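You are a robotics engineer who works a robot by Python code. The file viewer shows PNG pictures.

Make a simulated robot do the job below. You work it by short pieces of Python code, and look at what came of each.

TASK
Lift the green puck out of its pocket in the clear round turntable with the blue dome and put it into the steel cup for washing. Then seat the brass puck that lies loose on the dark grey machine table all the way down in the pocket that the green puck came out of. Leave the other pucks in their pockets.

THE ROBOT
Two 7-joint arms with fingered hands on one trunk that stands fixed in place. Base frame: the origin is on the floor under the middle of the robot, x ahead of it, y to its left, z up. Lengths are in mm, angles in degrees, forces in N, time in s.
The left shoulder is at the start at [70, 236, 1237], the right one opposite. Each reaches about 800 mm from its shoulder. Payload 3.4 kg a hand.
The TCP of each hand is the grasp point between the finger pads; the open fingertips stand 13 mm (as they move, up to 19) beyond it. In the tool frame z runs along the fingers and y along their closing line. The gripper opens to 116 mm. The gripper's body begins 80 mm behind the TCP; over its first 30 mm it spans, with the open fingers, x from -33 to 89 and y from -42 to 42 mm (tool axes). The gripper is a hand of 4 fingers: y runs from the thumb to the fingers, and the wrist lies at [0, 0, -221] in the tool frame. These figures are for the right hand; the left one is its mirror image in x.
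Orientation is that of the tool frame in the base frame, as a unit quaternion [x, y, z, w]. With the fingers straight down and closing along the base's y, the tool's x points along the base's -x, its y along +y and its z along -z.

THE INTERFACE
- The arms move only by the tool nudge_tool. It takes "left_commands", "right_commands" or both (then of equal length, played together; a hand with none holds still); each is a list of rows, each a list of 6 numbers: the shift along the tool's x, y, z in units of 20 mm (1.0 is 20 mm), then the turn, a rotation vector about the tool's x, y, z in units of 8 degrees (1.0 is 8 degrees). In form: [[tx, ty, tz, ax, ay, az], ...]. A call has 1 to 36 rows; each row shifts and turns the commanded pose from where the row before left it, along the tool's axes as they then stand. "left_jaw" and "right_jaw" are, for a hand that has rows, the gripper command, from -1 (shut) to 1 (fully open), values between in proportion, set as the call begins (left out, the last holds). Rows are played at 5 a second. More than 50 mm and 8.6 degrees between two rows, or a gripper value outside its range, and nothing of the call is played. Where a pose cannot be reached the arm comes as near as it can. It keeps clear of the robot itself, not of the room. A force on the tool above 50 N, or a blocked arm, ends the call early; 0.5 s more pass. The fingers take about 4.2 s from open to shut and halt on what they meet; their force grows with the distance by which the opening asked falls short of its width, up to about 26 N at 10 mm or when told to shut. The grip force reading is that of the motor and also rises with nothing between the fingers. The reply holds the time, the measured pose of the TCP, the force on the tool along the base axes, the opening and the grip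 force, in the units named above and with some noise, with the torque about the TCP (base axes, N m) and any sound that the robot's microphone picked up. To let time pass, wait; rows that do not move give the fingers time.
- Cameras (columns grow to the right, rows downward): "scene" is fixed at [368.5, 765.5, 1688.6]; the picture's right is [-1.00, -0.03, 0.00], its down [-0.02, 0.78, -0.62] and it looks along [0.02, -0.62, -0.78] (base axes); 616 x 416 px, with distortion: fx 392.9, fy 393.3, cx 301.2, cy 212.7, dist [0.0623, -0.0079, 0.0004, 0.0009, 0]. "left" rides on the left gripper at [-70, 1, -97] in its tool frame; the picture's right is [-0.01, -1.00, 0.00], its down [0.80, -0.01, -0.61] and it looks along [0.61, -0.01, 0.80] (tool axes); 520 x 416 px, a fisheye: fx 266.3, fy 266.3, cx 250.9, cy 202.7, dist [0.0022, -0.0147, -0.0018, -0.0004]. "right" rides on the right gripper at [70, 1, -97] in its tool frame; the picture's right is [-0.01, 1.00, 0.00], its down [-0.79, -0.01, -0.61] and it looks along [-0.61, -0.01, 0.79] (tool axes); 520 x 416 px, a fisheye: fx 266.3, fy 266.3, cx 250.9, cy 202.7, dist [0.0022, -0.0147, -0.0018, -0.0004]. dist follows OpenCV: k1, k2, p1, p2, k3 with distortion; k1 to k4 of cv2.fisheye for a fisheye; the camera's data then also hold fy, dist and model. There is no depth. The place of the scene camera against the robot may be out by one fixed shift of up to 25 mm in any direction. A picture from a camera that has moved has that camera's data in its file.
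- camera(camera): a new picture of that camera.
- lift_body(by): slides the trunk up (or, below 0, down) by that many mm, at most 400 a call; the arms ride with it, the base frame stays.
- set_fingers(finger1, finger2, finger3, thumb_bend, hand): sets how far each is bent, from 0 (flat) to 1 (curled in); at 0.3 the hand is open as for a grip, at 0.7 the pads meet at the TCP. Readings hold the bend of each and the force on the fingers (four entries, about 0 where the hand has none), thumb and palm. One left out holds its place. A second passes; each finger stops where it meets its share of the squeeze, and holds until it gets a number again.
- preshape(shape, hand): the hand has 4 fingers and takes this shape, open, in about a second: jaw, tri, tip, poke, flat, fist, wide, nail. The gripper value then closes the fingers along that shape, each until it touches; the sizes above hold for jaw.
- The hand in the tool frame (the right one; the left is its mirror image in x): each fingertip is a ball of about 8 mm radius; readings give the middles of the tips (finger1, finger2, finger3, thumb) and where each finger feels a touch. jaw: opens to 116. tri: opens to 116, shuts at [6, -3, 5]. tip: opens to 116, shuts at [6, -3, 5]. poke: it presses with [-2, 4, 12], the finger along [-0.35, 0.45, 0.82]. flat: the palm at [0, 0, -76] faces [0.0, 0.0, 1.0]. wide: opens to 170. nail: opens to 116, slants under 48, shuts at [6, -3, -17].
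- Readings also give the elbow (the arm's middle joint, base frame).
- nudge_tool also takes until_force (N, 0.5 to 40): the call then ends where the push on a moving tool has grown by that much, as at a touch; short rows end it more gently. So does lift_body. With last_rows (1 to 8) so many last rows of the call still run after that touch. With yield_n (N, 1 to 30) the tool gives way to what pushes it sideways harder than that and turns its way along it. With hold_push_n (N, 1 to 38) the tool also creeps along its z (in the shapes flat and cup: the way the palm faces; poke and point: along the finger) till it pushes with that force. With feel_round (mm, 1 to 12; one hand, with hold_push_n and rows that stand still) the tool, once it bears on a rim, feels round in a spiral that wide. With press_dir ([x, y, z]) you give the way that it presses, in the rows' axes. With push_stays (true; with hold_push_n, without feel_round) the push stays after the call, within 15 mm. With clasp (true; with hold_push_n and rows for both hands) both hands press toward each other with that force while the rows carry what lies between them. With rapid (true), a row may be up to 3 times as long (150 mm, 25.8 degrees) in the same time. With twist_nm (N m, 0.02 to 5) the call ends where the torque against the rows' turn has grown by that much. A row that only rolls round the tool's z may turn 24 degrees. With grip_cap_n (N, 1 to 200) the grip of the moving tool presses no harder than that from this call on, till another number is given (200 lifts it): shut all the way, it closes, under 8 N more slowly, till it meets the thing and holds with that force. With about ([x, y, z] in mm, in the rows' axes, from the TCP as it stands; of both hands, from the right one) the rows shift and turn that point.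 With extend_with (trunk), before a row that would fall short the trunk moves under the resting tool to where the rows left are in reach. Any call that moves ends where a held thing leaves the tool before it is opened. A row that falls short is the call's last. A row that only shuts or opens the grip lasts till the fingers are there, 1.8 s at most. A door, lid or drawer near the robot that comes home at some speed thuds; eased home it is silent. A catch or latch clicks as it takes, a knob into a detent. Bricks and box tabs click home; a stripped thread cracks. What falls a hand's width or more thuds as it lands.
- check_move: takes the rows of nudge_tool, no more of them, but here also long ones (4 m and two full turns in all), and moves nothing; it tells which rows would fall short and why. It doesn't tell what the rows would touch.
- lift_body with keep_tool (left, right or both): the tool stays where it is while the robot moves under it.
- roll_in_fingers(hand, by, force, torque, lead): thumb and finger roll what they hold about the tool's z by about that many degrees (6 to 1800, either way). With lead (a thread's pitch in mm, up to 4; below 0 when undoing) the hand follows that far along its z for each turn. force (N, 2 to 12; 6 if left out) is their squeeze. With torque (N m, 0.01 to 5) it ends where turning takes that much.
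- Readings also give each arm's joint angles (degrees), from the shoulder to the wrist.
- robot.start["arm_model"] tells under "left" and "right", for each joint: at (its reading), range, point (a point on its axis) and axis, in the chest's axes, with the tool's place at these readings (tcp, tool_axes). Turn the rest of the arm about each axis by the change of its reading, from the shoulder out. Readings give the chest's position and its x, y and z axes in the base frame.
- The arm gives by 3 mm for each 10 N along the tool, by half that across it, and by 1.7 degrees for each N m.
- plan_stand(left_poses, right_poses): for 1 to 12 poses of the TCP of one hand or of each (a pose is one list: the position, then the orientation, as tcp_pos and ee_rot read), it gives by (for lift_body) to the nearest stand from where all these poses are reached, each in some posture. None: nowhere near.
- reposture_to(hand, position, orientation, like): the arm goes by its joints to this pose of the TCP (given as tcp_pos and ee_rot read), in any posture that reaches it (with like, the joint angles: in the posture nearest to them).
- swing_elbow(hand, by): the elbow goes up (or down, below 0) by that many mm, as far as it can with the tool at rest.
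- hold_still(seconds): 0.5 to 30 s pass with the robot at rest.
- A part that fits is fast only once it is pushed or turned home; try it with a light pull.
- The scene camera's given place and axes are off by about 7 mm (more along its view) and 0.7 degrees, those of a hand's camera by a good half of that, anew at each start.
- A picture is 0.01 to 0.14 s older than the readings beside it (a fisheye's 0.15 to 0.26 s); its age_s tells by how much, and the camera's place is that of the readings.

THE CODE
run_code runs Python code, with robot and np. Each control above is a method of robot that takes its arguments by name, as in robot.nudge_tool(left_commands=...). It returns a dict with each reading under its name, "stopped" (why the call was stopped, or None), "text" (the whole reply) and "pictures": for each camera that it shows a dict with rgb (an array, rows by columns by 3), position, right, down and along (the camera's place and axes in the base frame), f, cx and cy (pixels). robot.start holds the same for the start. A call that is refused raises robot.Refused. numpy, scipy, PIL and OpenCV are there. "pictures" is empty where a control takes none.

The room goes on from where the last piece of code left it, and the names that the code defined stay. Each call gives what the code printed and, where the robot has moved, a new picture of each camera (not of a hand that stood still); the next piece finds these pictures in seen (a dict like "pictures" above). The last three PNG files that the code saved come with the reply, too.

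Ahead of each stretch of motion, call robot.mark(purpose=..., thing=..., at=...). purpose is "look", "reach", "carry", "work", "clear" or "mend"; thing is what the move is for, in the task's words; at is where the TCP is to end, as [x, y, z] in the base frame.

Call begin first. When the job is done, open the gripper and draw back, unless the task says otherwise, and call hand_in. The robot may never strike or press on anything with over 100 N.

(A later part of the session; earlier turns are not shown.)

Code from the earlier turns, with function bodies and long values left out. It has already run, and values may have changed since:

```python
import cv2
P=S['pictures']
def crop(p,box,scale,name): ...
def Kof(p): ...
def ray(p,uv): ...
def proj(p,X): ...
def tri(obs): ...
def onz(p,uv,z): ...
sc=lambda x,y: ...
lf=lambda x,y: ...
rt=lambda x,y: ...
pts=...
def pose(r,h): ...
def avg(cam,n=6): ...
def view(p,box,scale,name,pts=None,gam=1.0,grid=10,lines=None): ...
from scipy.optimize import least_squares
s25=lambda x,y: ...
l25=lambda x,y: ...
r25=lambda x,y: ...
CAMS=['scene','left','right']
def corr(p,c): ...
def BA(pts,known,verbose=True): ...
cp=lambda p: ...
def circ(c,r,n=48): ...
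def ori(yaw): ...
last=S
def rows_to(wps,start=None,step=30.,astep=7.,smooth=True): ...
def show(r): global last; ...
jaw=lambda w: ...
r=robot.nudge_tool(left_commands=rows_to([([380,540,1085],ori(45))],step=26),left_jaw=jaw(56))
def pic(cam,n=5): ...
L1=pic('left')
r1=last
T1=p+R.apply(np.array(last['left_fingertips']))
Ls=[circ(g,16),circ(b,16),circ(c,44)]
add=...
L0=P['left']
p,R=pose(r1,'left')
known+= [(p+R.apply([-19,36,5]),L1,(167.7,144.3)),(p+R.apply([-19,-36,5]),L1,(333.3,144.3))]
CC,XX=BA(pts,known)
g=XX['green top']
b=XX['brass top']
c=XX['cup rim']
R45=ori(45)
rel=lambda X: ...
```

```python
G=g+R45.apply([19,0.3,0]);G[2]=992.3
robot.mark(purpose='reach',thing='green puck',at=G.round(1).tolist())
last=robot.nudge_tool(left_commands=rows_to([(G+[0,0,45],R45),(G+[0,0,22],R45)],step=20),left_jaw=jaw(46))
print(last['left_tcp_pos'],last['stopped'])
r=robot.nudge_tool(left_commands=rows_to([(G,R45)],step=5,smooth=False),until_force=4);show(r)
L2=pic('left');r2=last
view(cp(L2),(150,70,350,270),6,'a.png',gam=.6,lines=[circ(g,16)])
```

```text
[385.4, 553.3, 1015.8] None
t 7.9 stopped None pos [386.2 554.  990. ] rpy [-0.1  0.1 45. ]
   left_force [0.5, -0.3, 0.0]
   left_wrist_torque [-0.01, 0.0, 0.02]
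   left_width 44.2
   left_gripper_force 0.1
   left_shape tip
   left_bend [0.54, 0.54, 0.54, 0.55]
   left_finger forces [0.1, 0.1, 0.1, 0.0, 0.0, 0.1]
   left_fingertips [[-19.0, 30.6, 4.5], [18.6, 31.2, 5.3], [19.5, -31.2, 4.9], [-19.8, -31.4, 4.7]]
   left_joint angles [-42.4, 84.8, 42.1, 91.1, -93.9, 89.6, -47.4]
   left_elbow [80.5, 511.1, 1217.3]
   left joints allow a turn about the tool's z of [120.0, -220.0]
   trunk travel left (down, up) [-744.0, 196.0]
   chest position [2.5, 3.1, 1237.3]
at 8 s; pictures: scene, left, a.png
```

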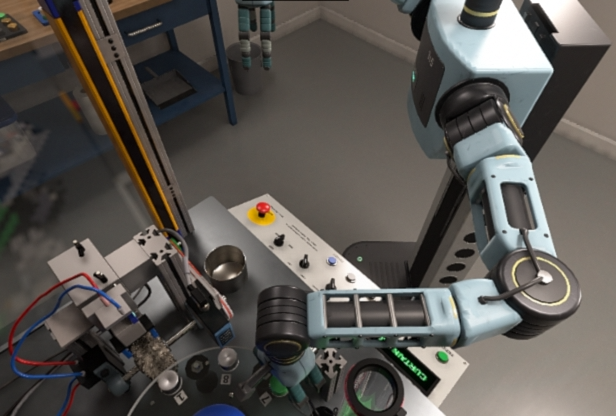

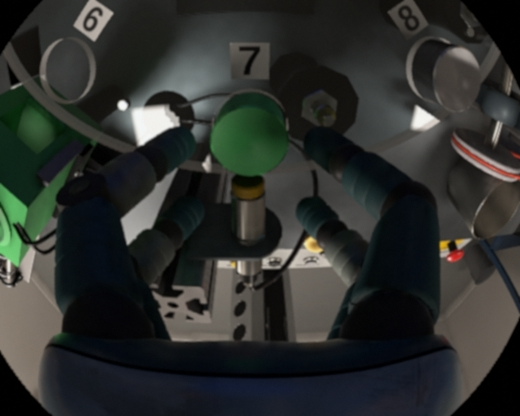

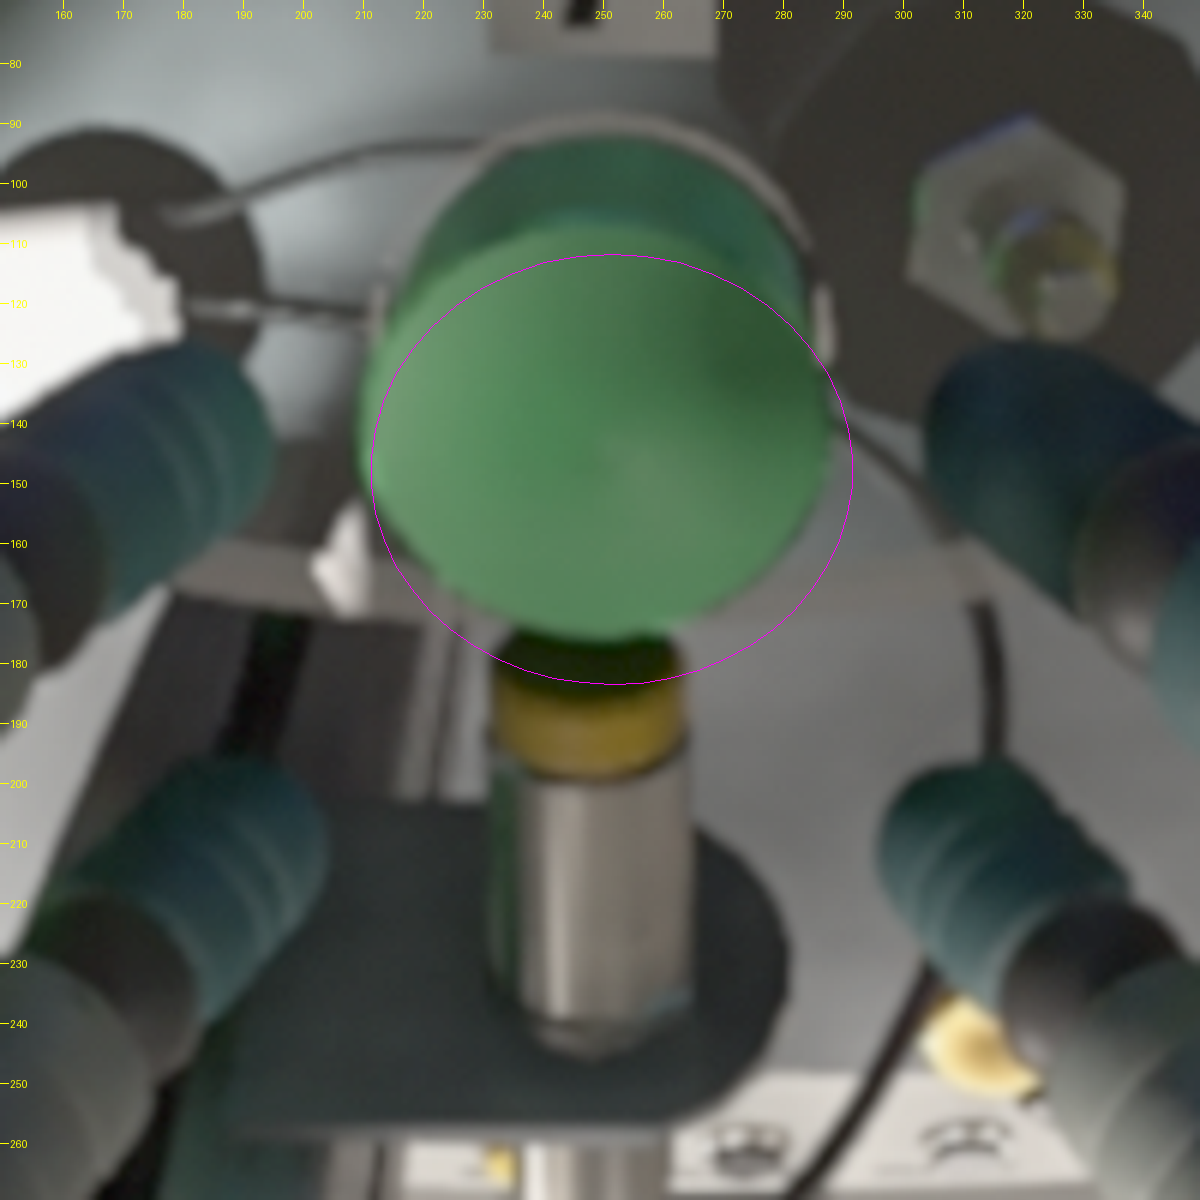

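```python
from scipy.ndimage import map_coordinates,gaussian_filter
from scipy.optimize import minimize
def edgefit(p,c0,r0,feat,sign=1,w=4,ang=None,free_r=True,it=3):
    """fit horizontal circle at fixed z to edges of feat (inside brighter if sign>0)"""
    c0=np.array(c0,float);F=gaussian_filter(feat.astype(float),.6)
    t=np.radians(np.arange(0,360,6) if ang is None else ang)
    for _ in range(it):
        U=proj(p,c0+r0*np.stack([np.cos(t),np.sin(t),0*t],1));uc=proj(p,c0)[0];E=[]
        for u in U:
            n=(u-uc)/np.linalg.norm(u-uc);s=np.arange(-w,w+.01,.2);q=u+s[:,None]*n
            v=map_coordinates(F,[q[:,1],q[:,0]],order=3,mode='nearest');d=-sign*np.gradient(v) if sign else abs(np.gradient(v))
            E.append(onz(p,q[np.argmax(d)],c0[2])[:2])
        E=np.array(E)
        s=least_squares(lambda x:np.linalg.norm(E-x[:2],axis=1)-(x[2] if free_r else r0),np.r_[c0[:2],r0],loss='cauchy',f_scale=.3)
        c0[:2]=s.x[:2];r0=s.x[2] if free_r else r0
    return c0,r0,np.median(abs(s.fun))
grn=lambda p:p['rgb'][...,1].astype(float)*1.5-p['rgb'][...,0]*.5-p['rgb'][...,2]*.5
np.set_printoptions(precision=2,suppress=True)
for z in [989,991,993]:
    for q,uv in [(L0,(59.1,46.1)),(L1,(245.3,71.6)),(L2,(248.5,143.5))]:
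        print(z,*edgefit(cp(q),onz(cp(q),uv,z),16,grn(q)))
print(L2['position'],pose(r2,'left')[0]+pose(r2,'left')[1].apply([-70,1,-97]))
rr=[robot.camera(camera='left') for i in range(5)]
print(rr[0].keys())
for x in rr: print(x.get('left_tcp_pos'),x['pictures']['left']['position'],x['pictures']['left']['along']*100)
view(cp(L2),(30,0,300,130),5,'a.png',gam=.6,pts=[XX['label7'],XX['pocket6']])
view(cp(L2),(290,0,520,270),5,'b.png',gam=.6,pts=[XX['puck8'],XX['brass top']])
```

```text
989 [399.85 569.66 989.  ] 16.09610359516742 0.08210291203777587
989 [399.71 566.48 989.  ] 16.136811935584543 0.29292073115594963
989 [400.37 568.58 989.  ] 15.563352403411358 0.24378405393999625
991 [399.74 568.04 991.  ] 15.963368583485332 0.033084512449142345
991 [399.98 566.69 991.  ] 15.964259243821692 0.2871355516683076
991 [401.04 569.21 991.  ] 15.246454402425696 0.2228822430208206
993 [399.65 566.43 993.  ] 15.866832433974116 0.06220985311082927
993 [400.26 566.88 993.  ] 15.793089393258276 0.28139556521793097
993 [401.71 569.85 993.  ] 14.930504506107528 0.208451464671235
[ 435.5  603.6 1086.7] [ 435.07  604.48 1086.82]
dict_keys(['stopped', 'text', 'taken', 'pictures'])
None [ 435.5  603.6 1086.7] [-42.79 -43.29 -79.34]
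None [ 435.5  603.6 1086.7] [-42.79 -43.29 -79.34]
None [ 435.5  603.6 1086.7] [-42.79 -43.29 -79.34]
None [ 435.5  603.6 1086.7] [-42.79 -43.29 -79.34]
None [ 435.5  603.6 1086.7] [-42.79 -43.29 -79.34]
at 8 s; pictures: a.png, b.png
```

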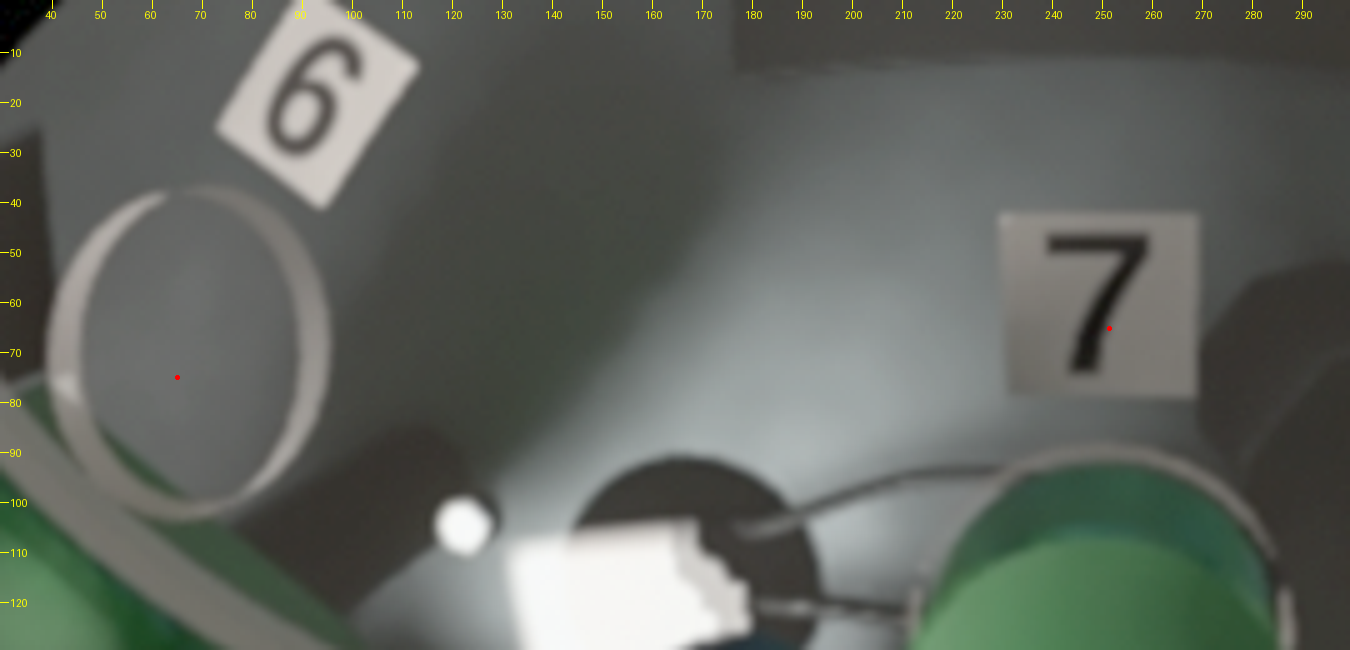

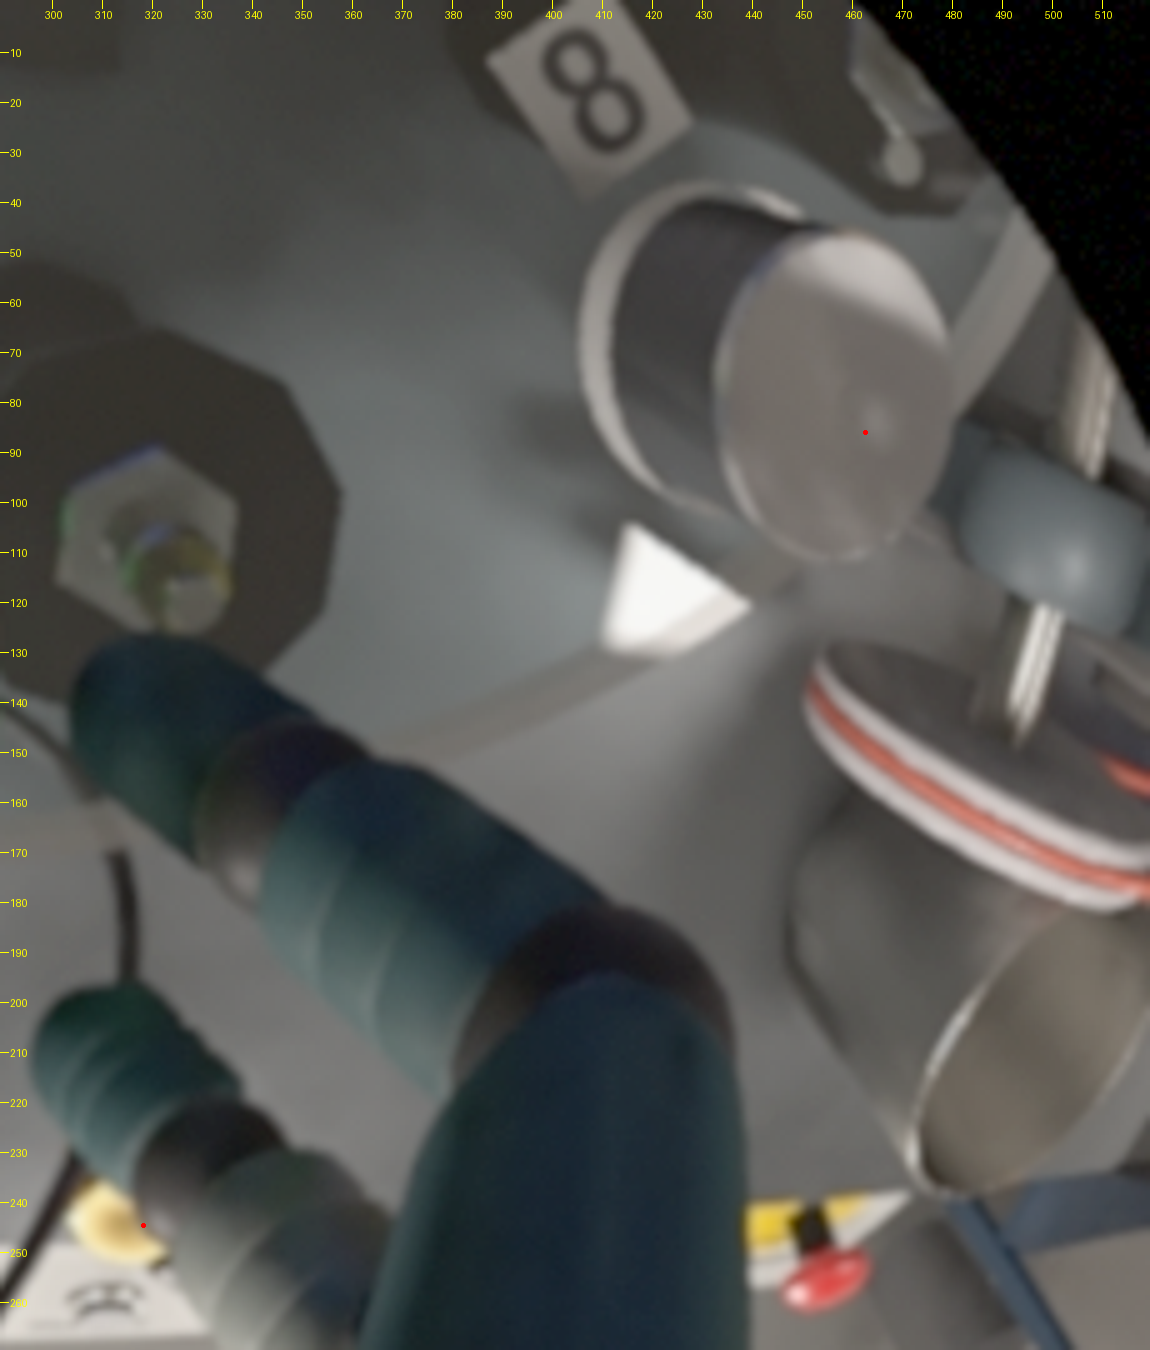

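```python
print(rr[0]['taken'],rr[0]['text'],L2['age_s'])
r=robot.hold_still(seconds=0.5);show(r)
L3=pic('left');r3=last;print(L3['position'])
for z in [987,989,991,993]:
    print(z,*edgefit(cp(L3),onz(cp(L3),(248.5,143.5),z),16,grn(L3)))
view(cp(L3),(150,70,350,270),6,'a.png',gam=.6,lines=[circ(g,16)])
```

```text
taken 0.186
t 8.4 stopped None pos [386.1 553.9 990.1] rpy [-0.06  0.15 45.03]
   left_force [-0.3, 0.4, -0.6]
   left_mean force [0.12, 0.04, 0.3]
   left_wrist_torque [0.01, -0.02, 0.01]
   left_width 44.2
   left_gripper_force 0.0
   left_shape tip
   left_bend [0.54, 0.54, 0.54, 0.55]
   left_finger forces [0.0, 0.1, 0.0, 0.0, 0.0, 0.0]
   left_fingertips [[-19.0, 30.6, 4.5], [18.6, 31.2, 5.3], [19.5, -31.2, 4.9], [-19.8, -31.4, 4.7]]
   left_joint angles [-42.4, 84.8, 42.1, 91.1, -93.9, 89.6, -47.4]
   left_elbow [80.3, 511.3, 1218.8]
   trunk travel left (down, up) [-744.0, 196.0]
   chest position [2.4, 3.0, 1237.3]
[ 435.4  603.5 1086.8]
987 [399.28 567.48 987.  ] 16.14934285465144 0.2590068445956515
989 [399.98 568.13 989.  ] 15.828689435171512 0.25240650688691524
991 [400.66 568.78 991.  ] 15.502715875759327 0.25317438980017304
993 [401.34 569.42 993.  ] 15.18939730844861 0.2429597103058736
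at 8 s; pictures: scene, a.png
```

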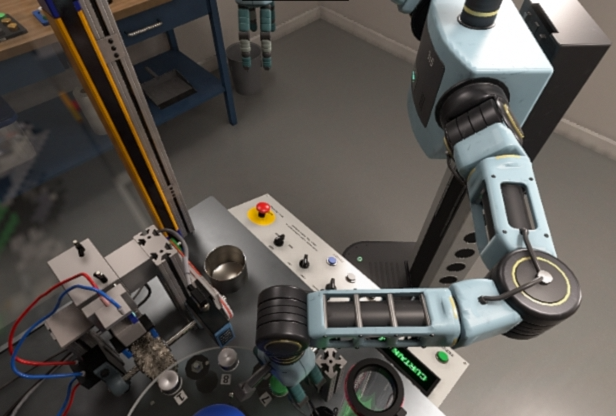

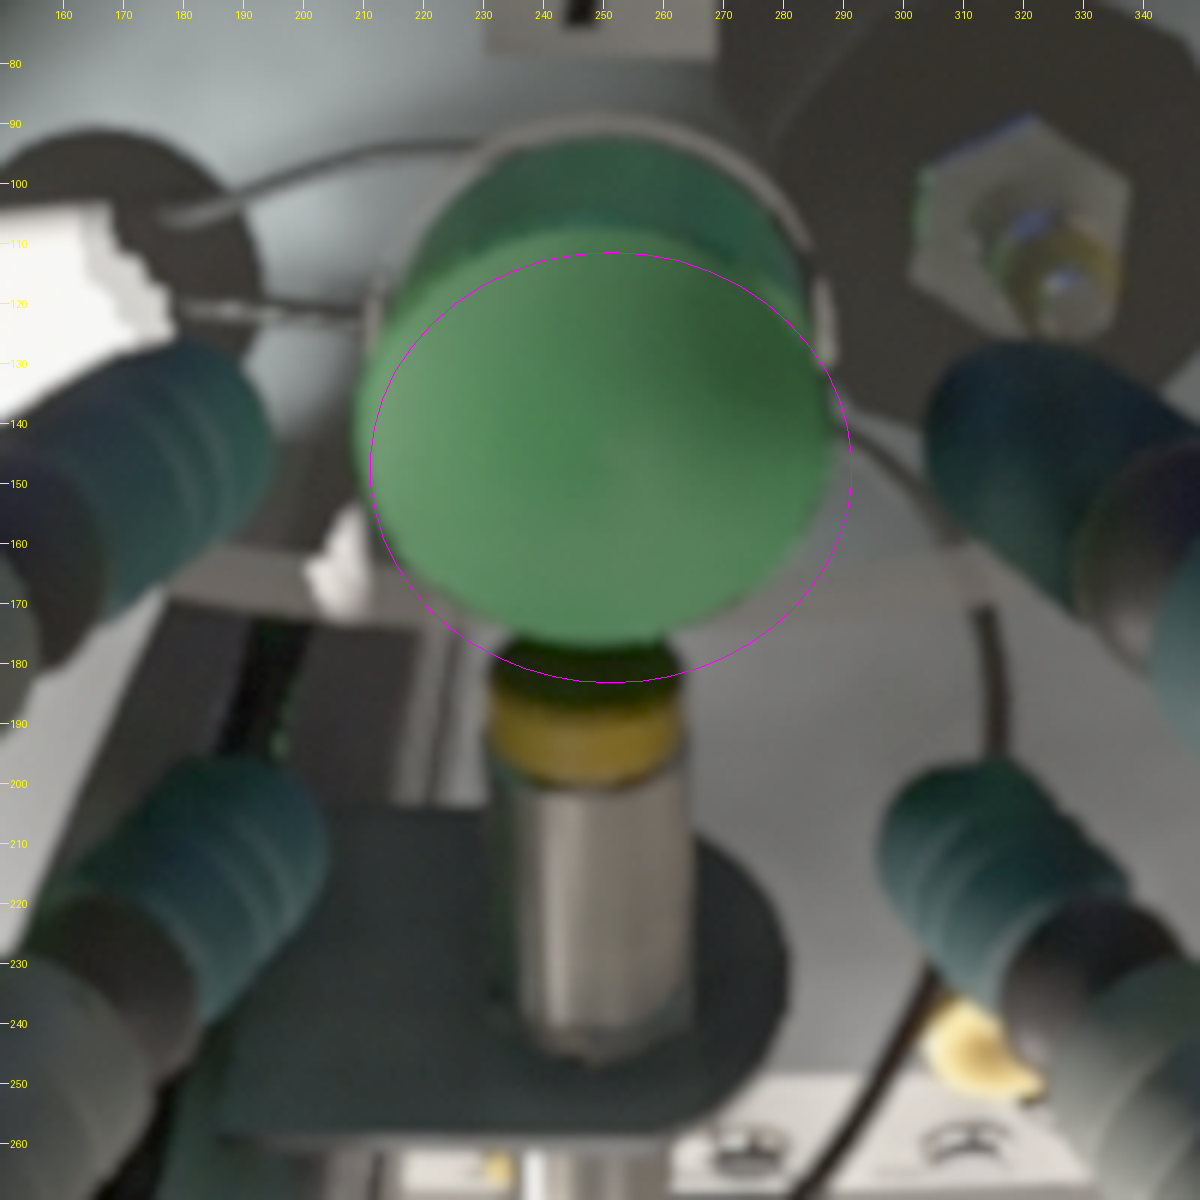

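```python
for q in [L1,L3]:
    gray=cv2.cvtColor(q['rgb'],cv2.COLOR_RGB2GRAY).astype(float)
    v0=29 if q is L1 else 60
    for v in ([21,37] if q is L1 else [45,60,76]):
        row=(gray[v-1:v+2,222:278].mean(0)/255)**2.2;d=np.gradient(row)
        i=np.argmax(d[:14]);j=30+np.argmin(d[30:]) if q is L1 else 42+np.argmin(d[42:])
        f=lambda i:i+.5*(d[i-1]-d[i+1])/(d[i-1]-2*d[i]+d[i+1])
        a,b_=222+f(i),222+f(j)
        print(v,a,b_,b_-a,[np.linalg.norm(onz(cp(q),(a,v),z)-onz(cp(q),(b_,v),z)).round(2) for z in (968,972,976)])
view(cp(L3),(30,0,300,130),5,'a.png',gam=.6)
view(cp(L3),(290,0,520,270),5,'b.png',gam=.6)
view(cp(L3),(120,180,300,340),6,'c.png',gam=.6,pts=[XX['post top'],XX['yellow btn']])
```

```text
21 233.97122408959487 255.97239326155392 22.00116917195905 [np.float64(16.5), np.float64(16.19), np.float64(15.88)]
37 234.33040290603896 255.94947063046362 21.619067724424667 [np.float64(16.42), np.float64(16.12), np.float64(15.81)]
45 229.1608893721207 268.9851323853981 39.824243013277425 [np.float64(16.96), np.float64(16.4), np.float64(15.83)]
60 232.5 268.9412460091332 36.44124600913318 [np.float64(15.76), np.float64(15.24), np.float64(14.71)]
76 234.84143235468258 268.4501303983108 33.60869804362824 [np.float64(14.82), np.float64(14.32), np.float64(13.83)]
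at 8 s; pictures: a.png, b.png, c.png
```

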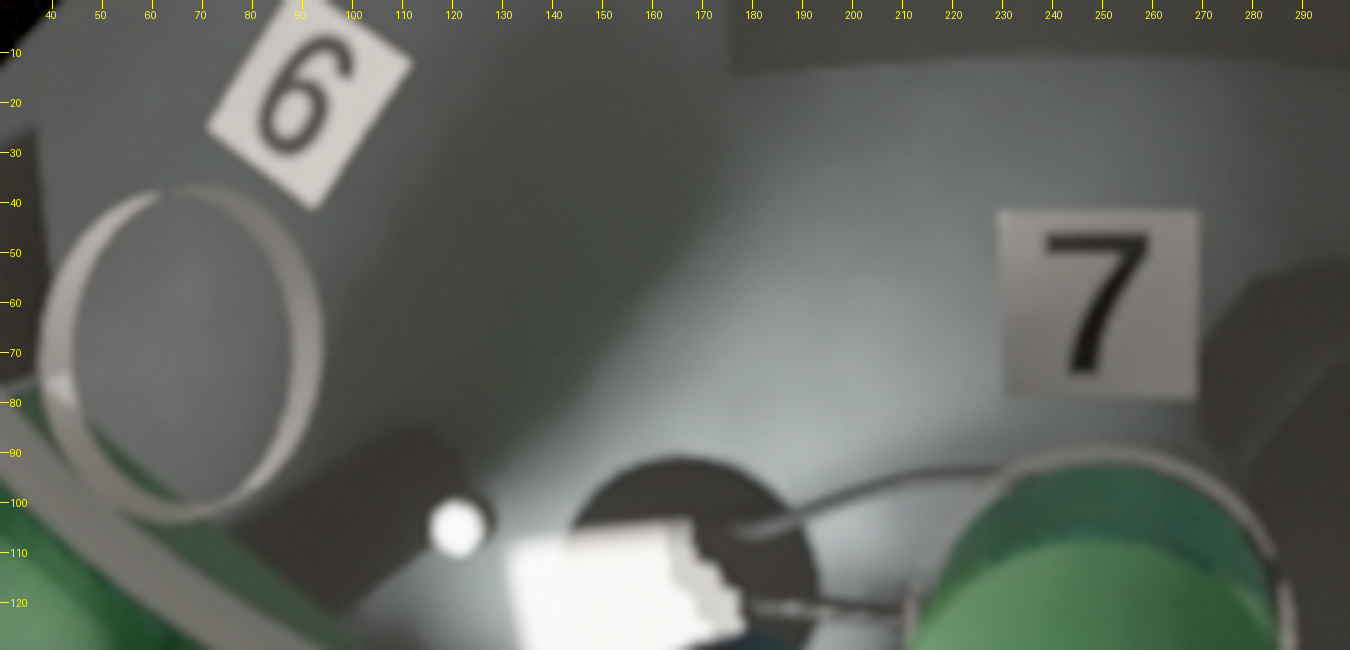

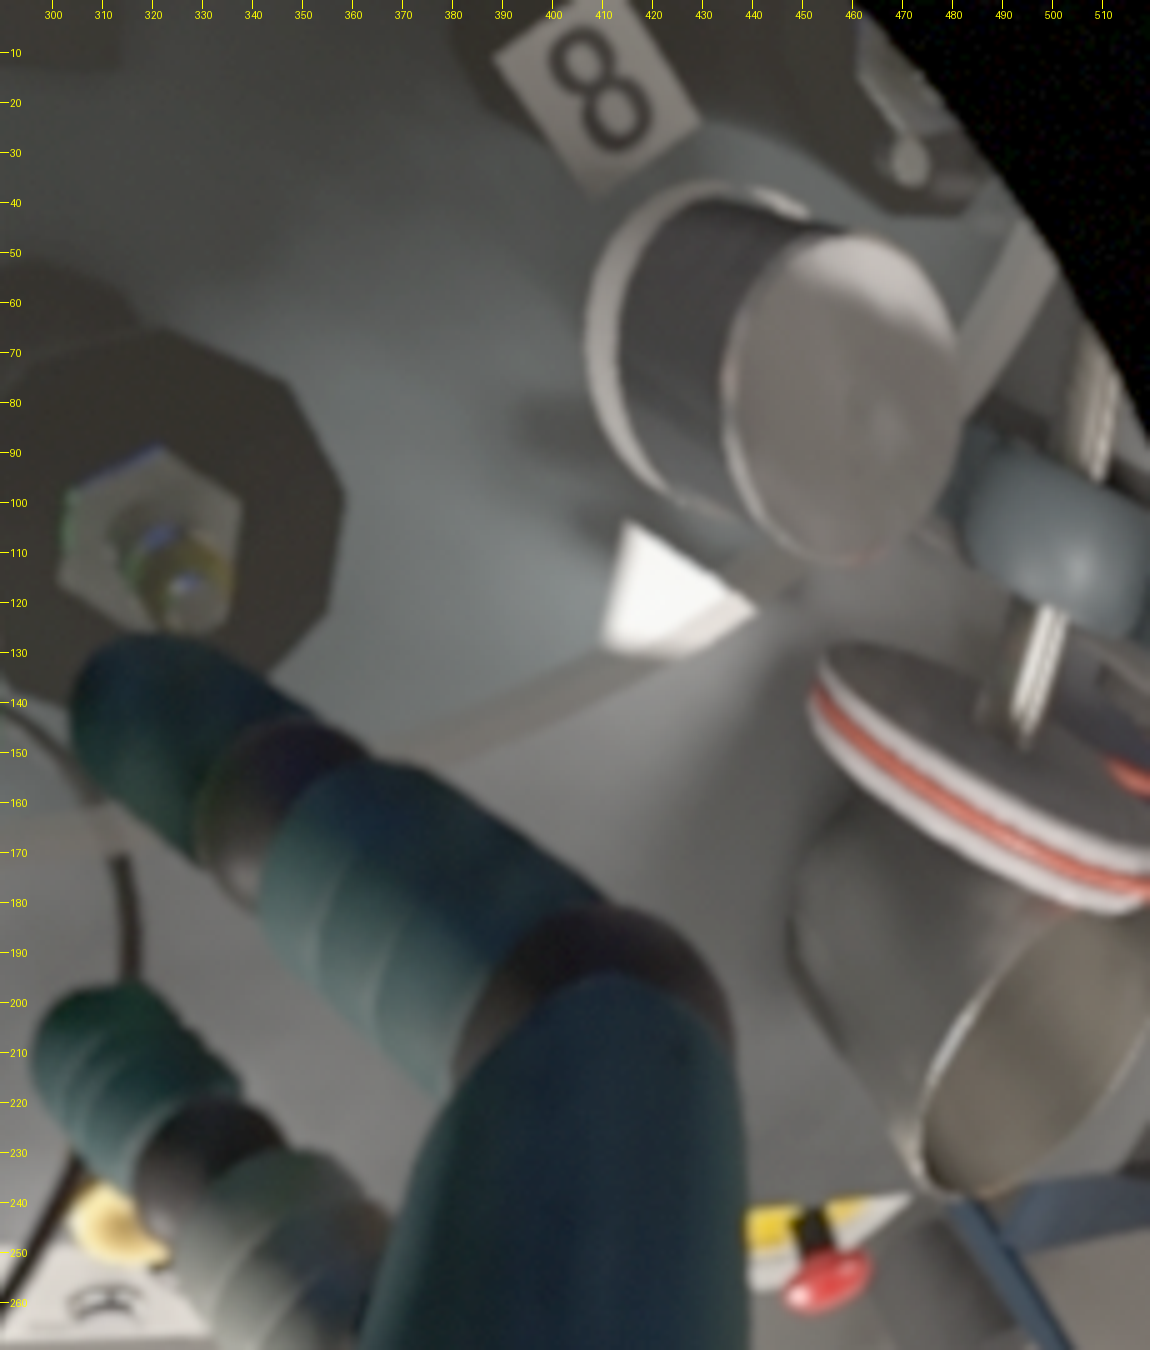

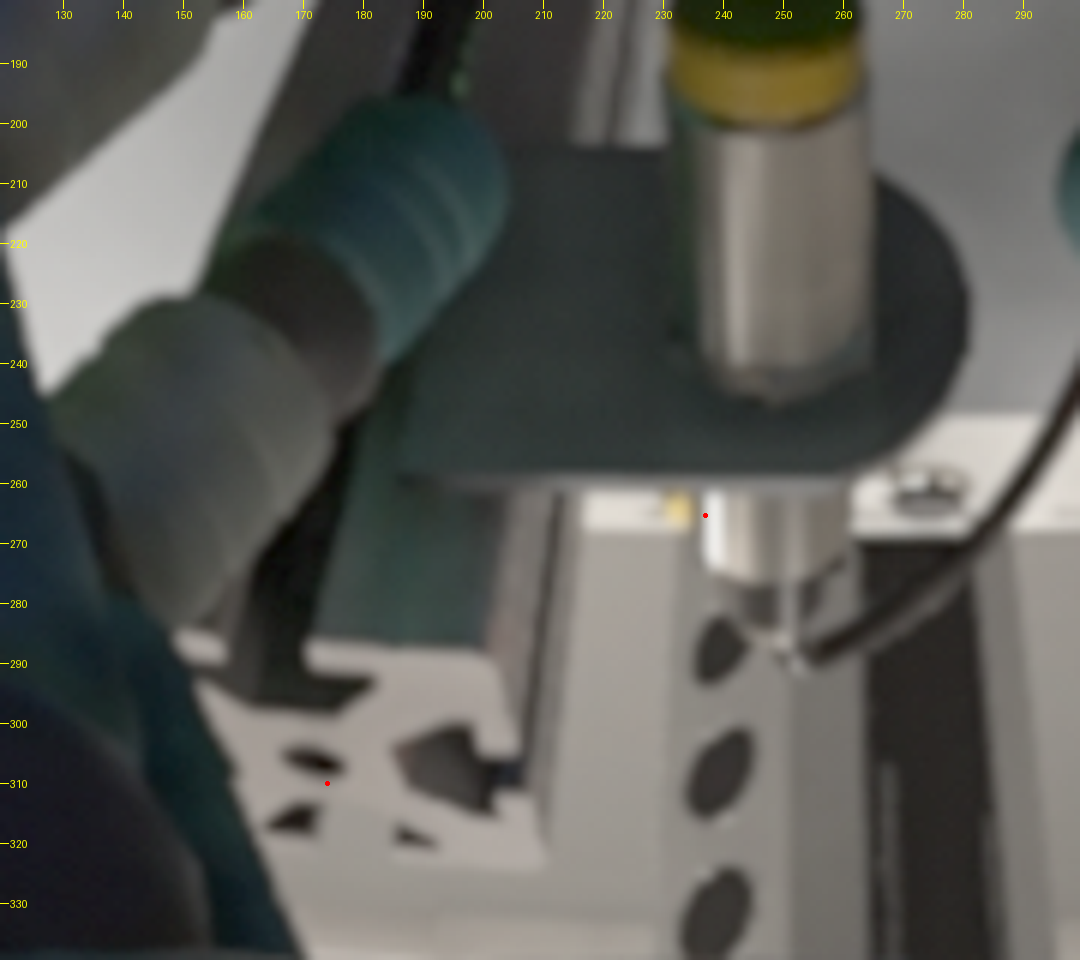

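```python
uvg=proj(cp(L3),[400.66,568.78,991])[0]
for k,uv in {'green top':tuple(uvg),'post top':(171.5,306.3),'label7':(249.3,60.5),'pocket6':(63.8,71),'puck8':(459.5,80.5),'brass top':(313.3,244.3)}.items(): pts[k].append((L3,uv))
pts['screw']=[(L0,(45.6,77)),(L1,(165.6,55.8)),(L3,(121,105.2))]
pts['lab6 c1']=[(L1,(151.6,16.3)),(L3,(92.3,41.5))]
pts['lab6 c2']=[(L1,(137.3,5)),(L3,(71,25))]
pts['lab8 c1']=[(L1,(340.3,13.3)),(L3,(408.3,39.3))]
pts['lab8 c2']=[(L1,(355,3)),(L3,(429.7,24))]
for k,a,b_ in [('l7a',(233.8,18.6),(229,41.5)),('l7b',(256.1,18.7),(269.3,41.8)),('l7c',(255.9,39.3),(268.8,79)),('l7d',(234.3,39.3),(230.3,78.6))]: pts[k]=[(L1,a),(L3,b_)]
toolk=[(r1,L1,[-19,36,5],(167.7,144.3)),(r1,L1,[-19,-36,5],(333.3,144.3)),(r3,L3,[-19,31,5],(177.3,144.3)),(r3,L3,[-19,-31,5],(321.7,144.3)),(r3,L3,[19,31,5],(188.6,211)),(r3,L3,[19,-31,5],(311,211.8))]
def BA2(pics,verbose=True):
    names=list(pts);X0=np.array([tri([(cp(p),uv) for p,uv in pts[k]])[0] for k in names])
    sig=np.array([[13,13,14,.5,.5,.5],[2.5,2.5,3.5,.3,.3,.3],[2.5,2.5,3.5,.3,.3,.3]]+[[1,1,1,.15,.15,.15]]*len(pics));n=sig.size
    ids=[id(p) for p in pics]
    def cc(p,C,own=True):
        c=C[CAMS.index(p['cam'])].copy()
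        if own and id(p) in ids: c=c+C[3+ids.index(id(p))]
        return corr(p,c)
    byp={}
    for i,k in enumerate(names):
        for p,uv in pts[k]: byp.setdefault(id(p),[p,[],[]]);byp[id(p)][1].append(i);byp[id(p)][2].append(uv)
    def res(x):
        C=x[:n].reshape(-1,6);X=x[n:].reshape(-1,3);r=[(C/sig).ravel()]
        for p,I,UV in byp.values(): r.append(((proj(cc(p,C),X[I])-UV)/.5).ravel())
        for Xi,p,uv in known[:6]: r.append((proj(cc(p,C),Xi)[0]-uv)/1.5)
        for rd,p,t,uv in toolk:
            a,R=pose(rd,'left');r.append((proj(cc(p,C,False),a+R.apply(t))[0]-uv)/1.)
        return np.concatenate(r)
    x0=np.r_[np.concatenate([CC[k] for k in CAMS]),np.zeros(n-18),X0.ravel()]
    s=least_squares(res,x0,loss='soft_l1')
    C=s.x[:n].reshape(-1,6);X=s.x[n:].reshape(-1,3)
    if verbose:
        print(C)
        for k,Xi in zip(names,X): print(k,Xi,[round(float(np.linalg.norm(proj(cc(p,C),Xi)[0]-uv)),1) for p,uv in pts[k]])
        for rd,p,t,uv in toolk:
            a,R=pose(rd,'left');print(proj(cc(p,C,False),a+R.apply(t))[0]-uv)
    return C,dict(zip(names,X)),cc
C,X2,cc=BA2([L0,L1,L3])
def intool(X,p,rd):
    a=cc(p,C);b_=cc(p,C,False);B=lambda q:np.stack([q['right'],q['down'],q['along']],1)
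    Y=b_['position']+B(b_)@(B(a).T@(X-a['position']));t,R=pose(rd,'left');return R.inv().apply(Y-t)
for k in ['green top','label7']: print(k,intool(X2[k],L3,r3))
```

```text
[[ 9.87 -6.21 14.15 -0.65  0.13  0.17]
 [ 1.06  3.71  1.53 -0.13 -0.33  0.27]
 [ 0.7   0.9   8.87 -0.24 -0.12 -0.22]
 [ 0.19  0.36  0.23 -0.08 -0.06  0.06]
 [-0.03 -0.78 -0.43  0.01 -0.09  0.02]
 [ 0.2   0.89  0.37  0.05  0.11 -0.02]]
green top [400.31 567.98 991.1 ] [0.1, 0.4, 1.0, 1.0, 0.1]
brass top [332.26 391.91 881.74] [0.5, 0.5, 0.5, 0.7, 3.4]
post top [ 316.18  542.05 1018.66] [0.3, 0.2, 0.4, 0.1]
cup rim [538.47 306.81 925.62] [0.1, 0.9, 0.3]
sensor tip [383.36 553.06 988.62] [0.1, 0.3, 0.6]
sensor end [324.41 495.44 979.9 ] [0.1, 0.1]
yellow btn [146.13 351.06 780.4 ] [0.1, 0.1, 0.1]
green btn [ 49.76 448.17 779.99] [0.1, 0.1]
disp corner1 [268.29 377.08 810.78] [0.4, 0.3]
disp corner2 [228.72 338.26 789.98] [0.5, 0.3]
disp corner3 [107.   538.17 808.55] [0.1, 0.1]
label7 [422.73 589.97 974.9 ] [0.3, 0.4, 1.0, 0.2, 0.1]
puck8 [492.31 530.04 991.69] [0.3, 0.2, 0.3, 0.1]
panel c1 [481.51 -38.39 764.41] [0.3, 0.2, 0.1]
estop [483.8   58.91 816.55] [0.2, 0.2]
blue btn [290.83 208.63 785.88] [0.3, 0.2]
base led [ 137.83 -111.87  270.42] [0.1, 0.1]
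knob1 [434.21 165.59 801.77] [0.2, 0.3, 0.1]
knob2 [364.47 230.74 799.64] [0.2, 0.1, 0.1]
panel c2 [-11.94 454.88 761.59] [0.5, 0.6]
white btn [ 97.22 399.3  780.42] [0.5, 0.3, 0.2]
blk c1 [ 331.99  628.38 1026.34] [0.2, 0.1]
blk c2 [ 266.42  628.84 1026.13] [0.2, 0.1]
blk hole [ 300.35  660.21 1026.01] [0.1, 0.0]
pocket6 [362.28 659.78 971.76] [0.1, 0.2, 0.1]
laser c1 [ 471.72  518.47 1055.41] [0.3, 0.1]
laser c2 [ 491.84  535.94 1051.67] [0.3, 0.1]
laser c3 [ 475.5   514.41 1104.36] [0.1, 0.0]
laser c4 [ 494.71  533.38 1104.72] [0.5, 0.1]
hub [528.04 390.18 930.2 ] [0.7, 0.1, 0.4]
screw [364.46 622.44 966.57] [0.5, 0.3, 0.2]
lab6 c1 [384.24 652.9  972.13] [0.2, 0.1]
lab6 c2 [384.72 669.23 972.79] [0.1, 0.1]
lab8 c1 [485.59 552.83 974.53] [0.3, 0.1]
lab8 c2 [501.37 552.59 974.72] [0.4, 0.2]
l7a [422.89 601.58 975.54] [0.1, 0.1]
l7b [434.14 590.07 975.38] [0.1, 0.1]
l7c [422.72 578.49 974.57] [0.4, 0.2]
l7d [411.27 589.93 973.4 ] [0.1, 0.1]
[-0.14 -0.17]
[0.2 0.2]
[ 0.28 -0.45]
[-0.38 -0.57]
[0.3  0.99]
[-0.41  0.29]
green top [-20.86   0.31  -0.84]
label7 [-52.29  -0.03  15.3 ]
at 8 s; pictures: none, as the robot has not moved
```

```python
for i,k in enumerate(CAMS): CC[k]=C[i]
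XX=X2
robot.mark(purpose='reach',thing='green puck',at=[387.2,555.1,990])
Z=[0.]*6
r=robot.nudge_tool(left_commands=[[-1.6/20,0.1/20,0,0,0,0],Z,Z,Z,Z],left_jaw=jaw(25));show(r)
L4=pic('left');r4=last
view(cp(L4),(150,70,350,270),6,'a.png',gam=.6)
```

```text
t 10.0 stopped None pos [385.9 553.9 990.6] rpy [-0.06  0.15 44.92]
   left_force [-1.5, 1.9, 0.1]
   left_mean force [-0.68, 0.87, 0.02]
   left_wrist_torque [-0.01, 0.02, -0.02]
   left_width 26.5
   left_gripper_force 5.0
   left_shape tip
   left_bend [0.61, 0.66, 0.66, 0.6]
   left_finger forces [5.5, 2.1, 0.5, 0.0, 5.5, 0.1]
   left_fingertips [[-19.2, 21.0, 4.2], [18.4, 15.5, 3.2], [18.6, -15.1, 2.1], [-19.5, -21.9, 3.7]]
   left_touch [[-19.3, 15.4, 3.6], [19.4, 8.7, 4.9], [19.1, -7.6, 3.7], [-18.4, -15.6, 5.2]]
   left_joint angles [-42.4, 85.0, 41.9, 90.8, -93.7, 89.4, -47.6]
   left_elbow [82.8, 509.6, 1216.5]
   left joints allow a turn about the tool's z of [120.0, -220.0]
   trunk travel left (down, up) [-744.0, 196.0]
   chest position [2.1, 3.3, 1237.3]
at 10 s; pictures: scene, left, a.png
```

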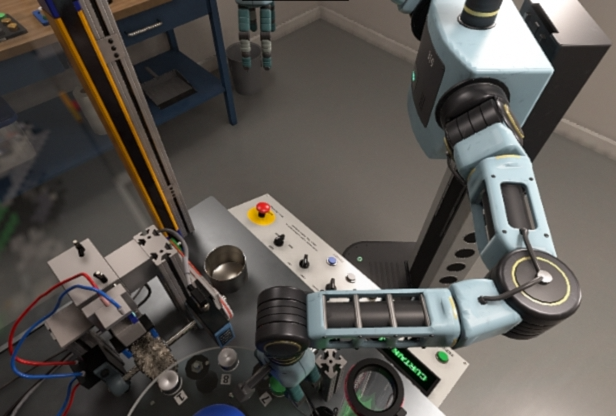

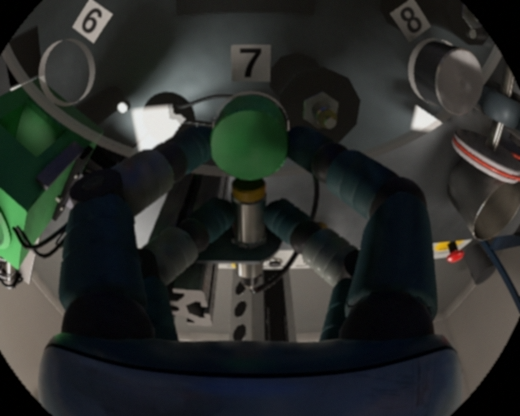

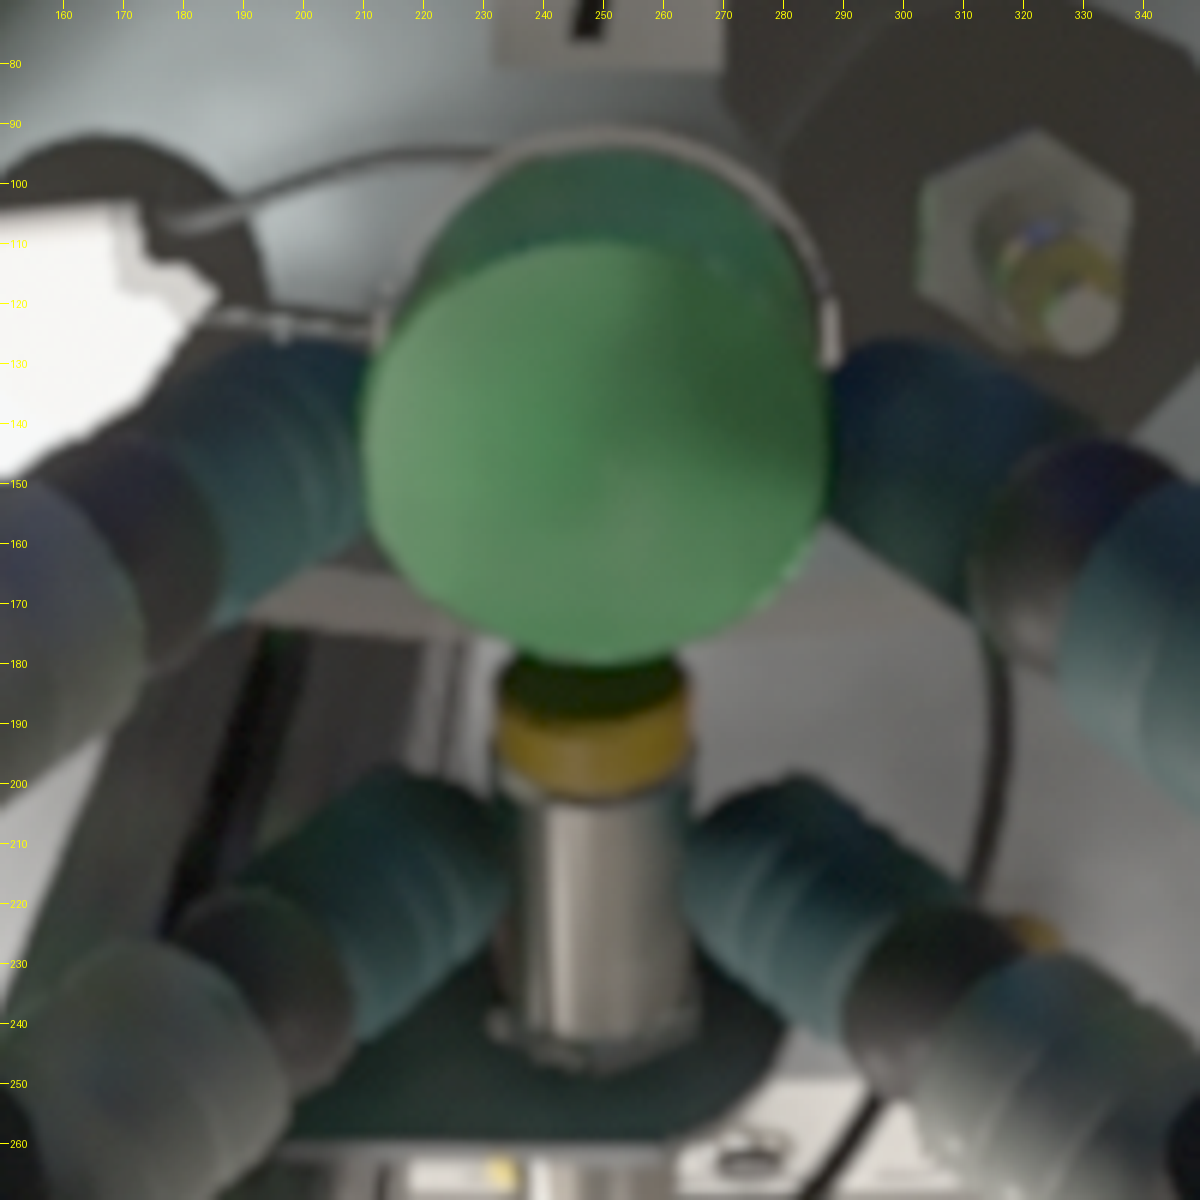

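```python
robot.mark(purpose='mend',thing='green puck',at=[386,554,990])
r=robot.set_fingers(finger2=0.57,finger3=0.57,hand='left');show(r)
L5=pic('left');r5=last
view(cp(L5),(40,70,460,350),3.3,'a.png',gam=.5,grid=20)
```

```text
t 10.9 stopped None pos [386.3 553.5 990.5] rpy [ 0.09  0.21 45.03]
   left_force [-0.2, 0.1, 0.5]
   left_mean force [0.02, 0.01, 0.02]
   left_wrist_torque [0.02, 0.02, 0.01]
   left_width 28.2
   left_gripper_force 5.1
   left_shape fingers
   left_bend [0.61, 0.57, 0.56, 0.6]
   left_finger forces [4.4, 0.0, 0.0, 0.0, 4.7, 0.0]
   left_fingertips [[-19.2, 21.0, 4.2], [18.9, 28.6, 3.3], [19.3, -28.4, 2.0], [-19.8, -21.9, 5.3]]
   left_touch [[-19.3, 15.0, 3.5], None, None, [-19.0, -15.8, 5.0]]
   left_joint angles [-42.4, 85.0, 41.9, 90.9, -93.7, 89.4, -47.5]
   left_elbow [82.8, 509.6, 1216.5]
   trunk travel left (down, up) [-744.0, 196.0]
   chest position [2.4, 3.1, 1237.3]
at 11 s; pictures: scene, a.png
```

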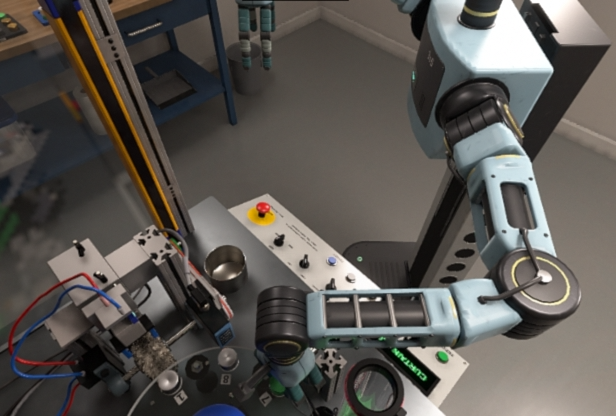

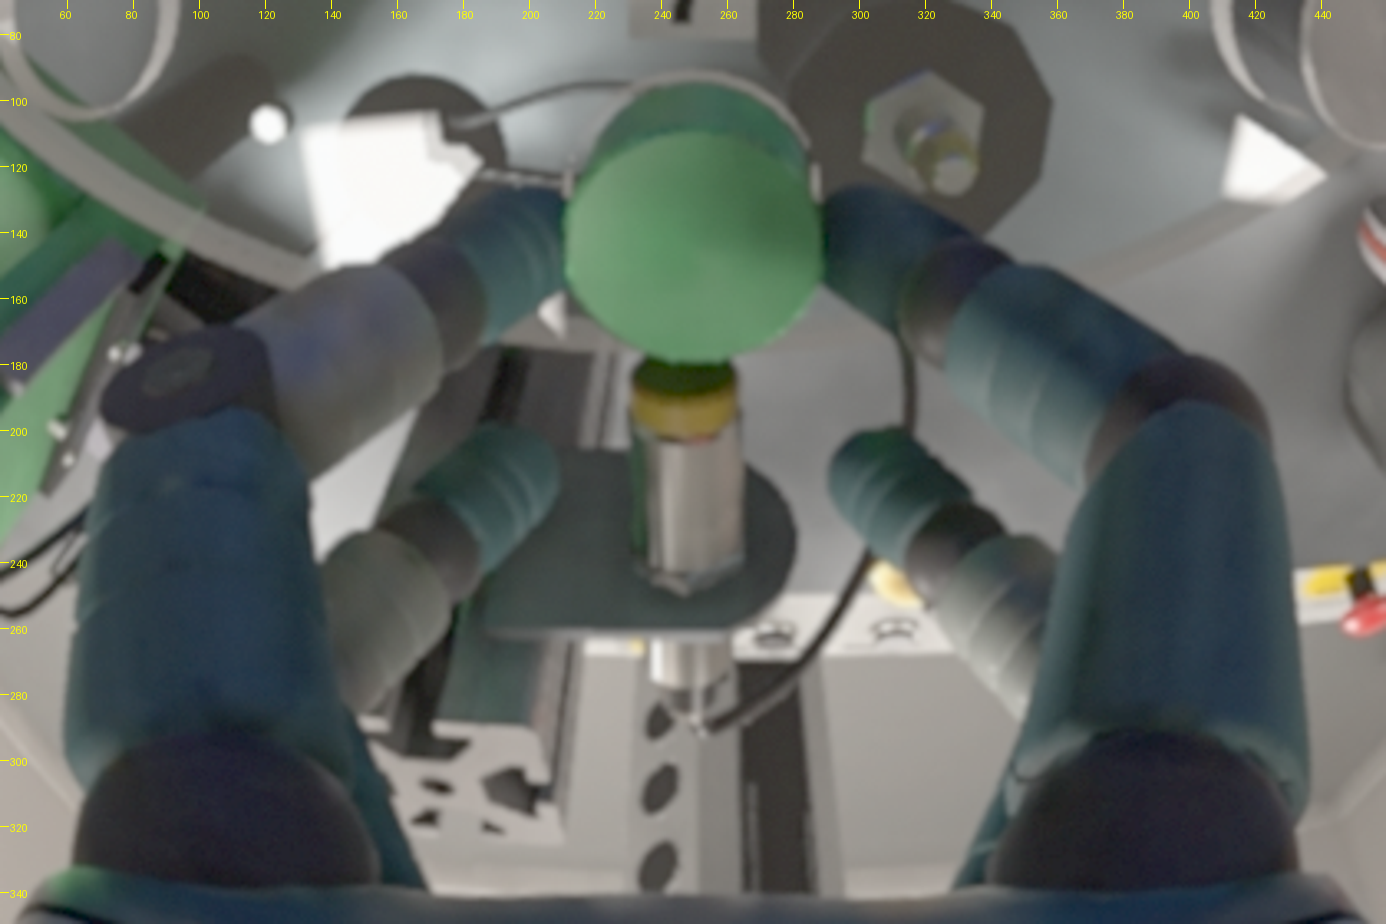

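```python
Sc,Lc,Rc=cp(P['scene']),cp(P['left']),cp(P['right'])
S2=pic('scene');Rp=pic('right')
view(cp(S2),(110,180,260,340),8,'a.png',gam=.55)
view(cp(Rp),(290,80,520,290),6,'b.png',gam=.55)
view(cp(L1),(400,0,520,230),6,'c.png',gam=.5)
# finger outline in the tool frame (plane x=-19)
def toolray(p,rd,uv):
    o,d=ray(cp(p),uv);t,R=pose(rd,'left');return R.inv().apply(o-t),R.inv().apply(d)
for uv in [(332,162),(396,205),(388,335),(167,162),(106,335)]:
    o,d=toolray(L5,r5,uv);print(uv,o+d*(-19-o[0])/d[0])
```

```text
(332, 162) [-19.   -31.41 -13.2 ]
(396, 205) [-19.   -46.53 -39.56]
(388, 335) [-19.   -27.54 -80.72]
(167, 162) [-19.    30.62 -13.11]
(106, 335) [-19.    27.51 -81.01]
at 11 s; pictures: a.png, b.png, c.png
```

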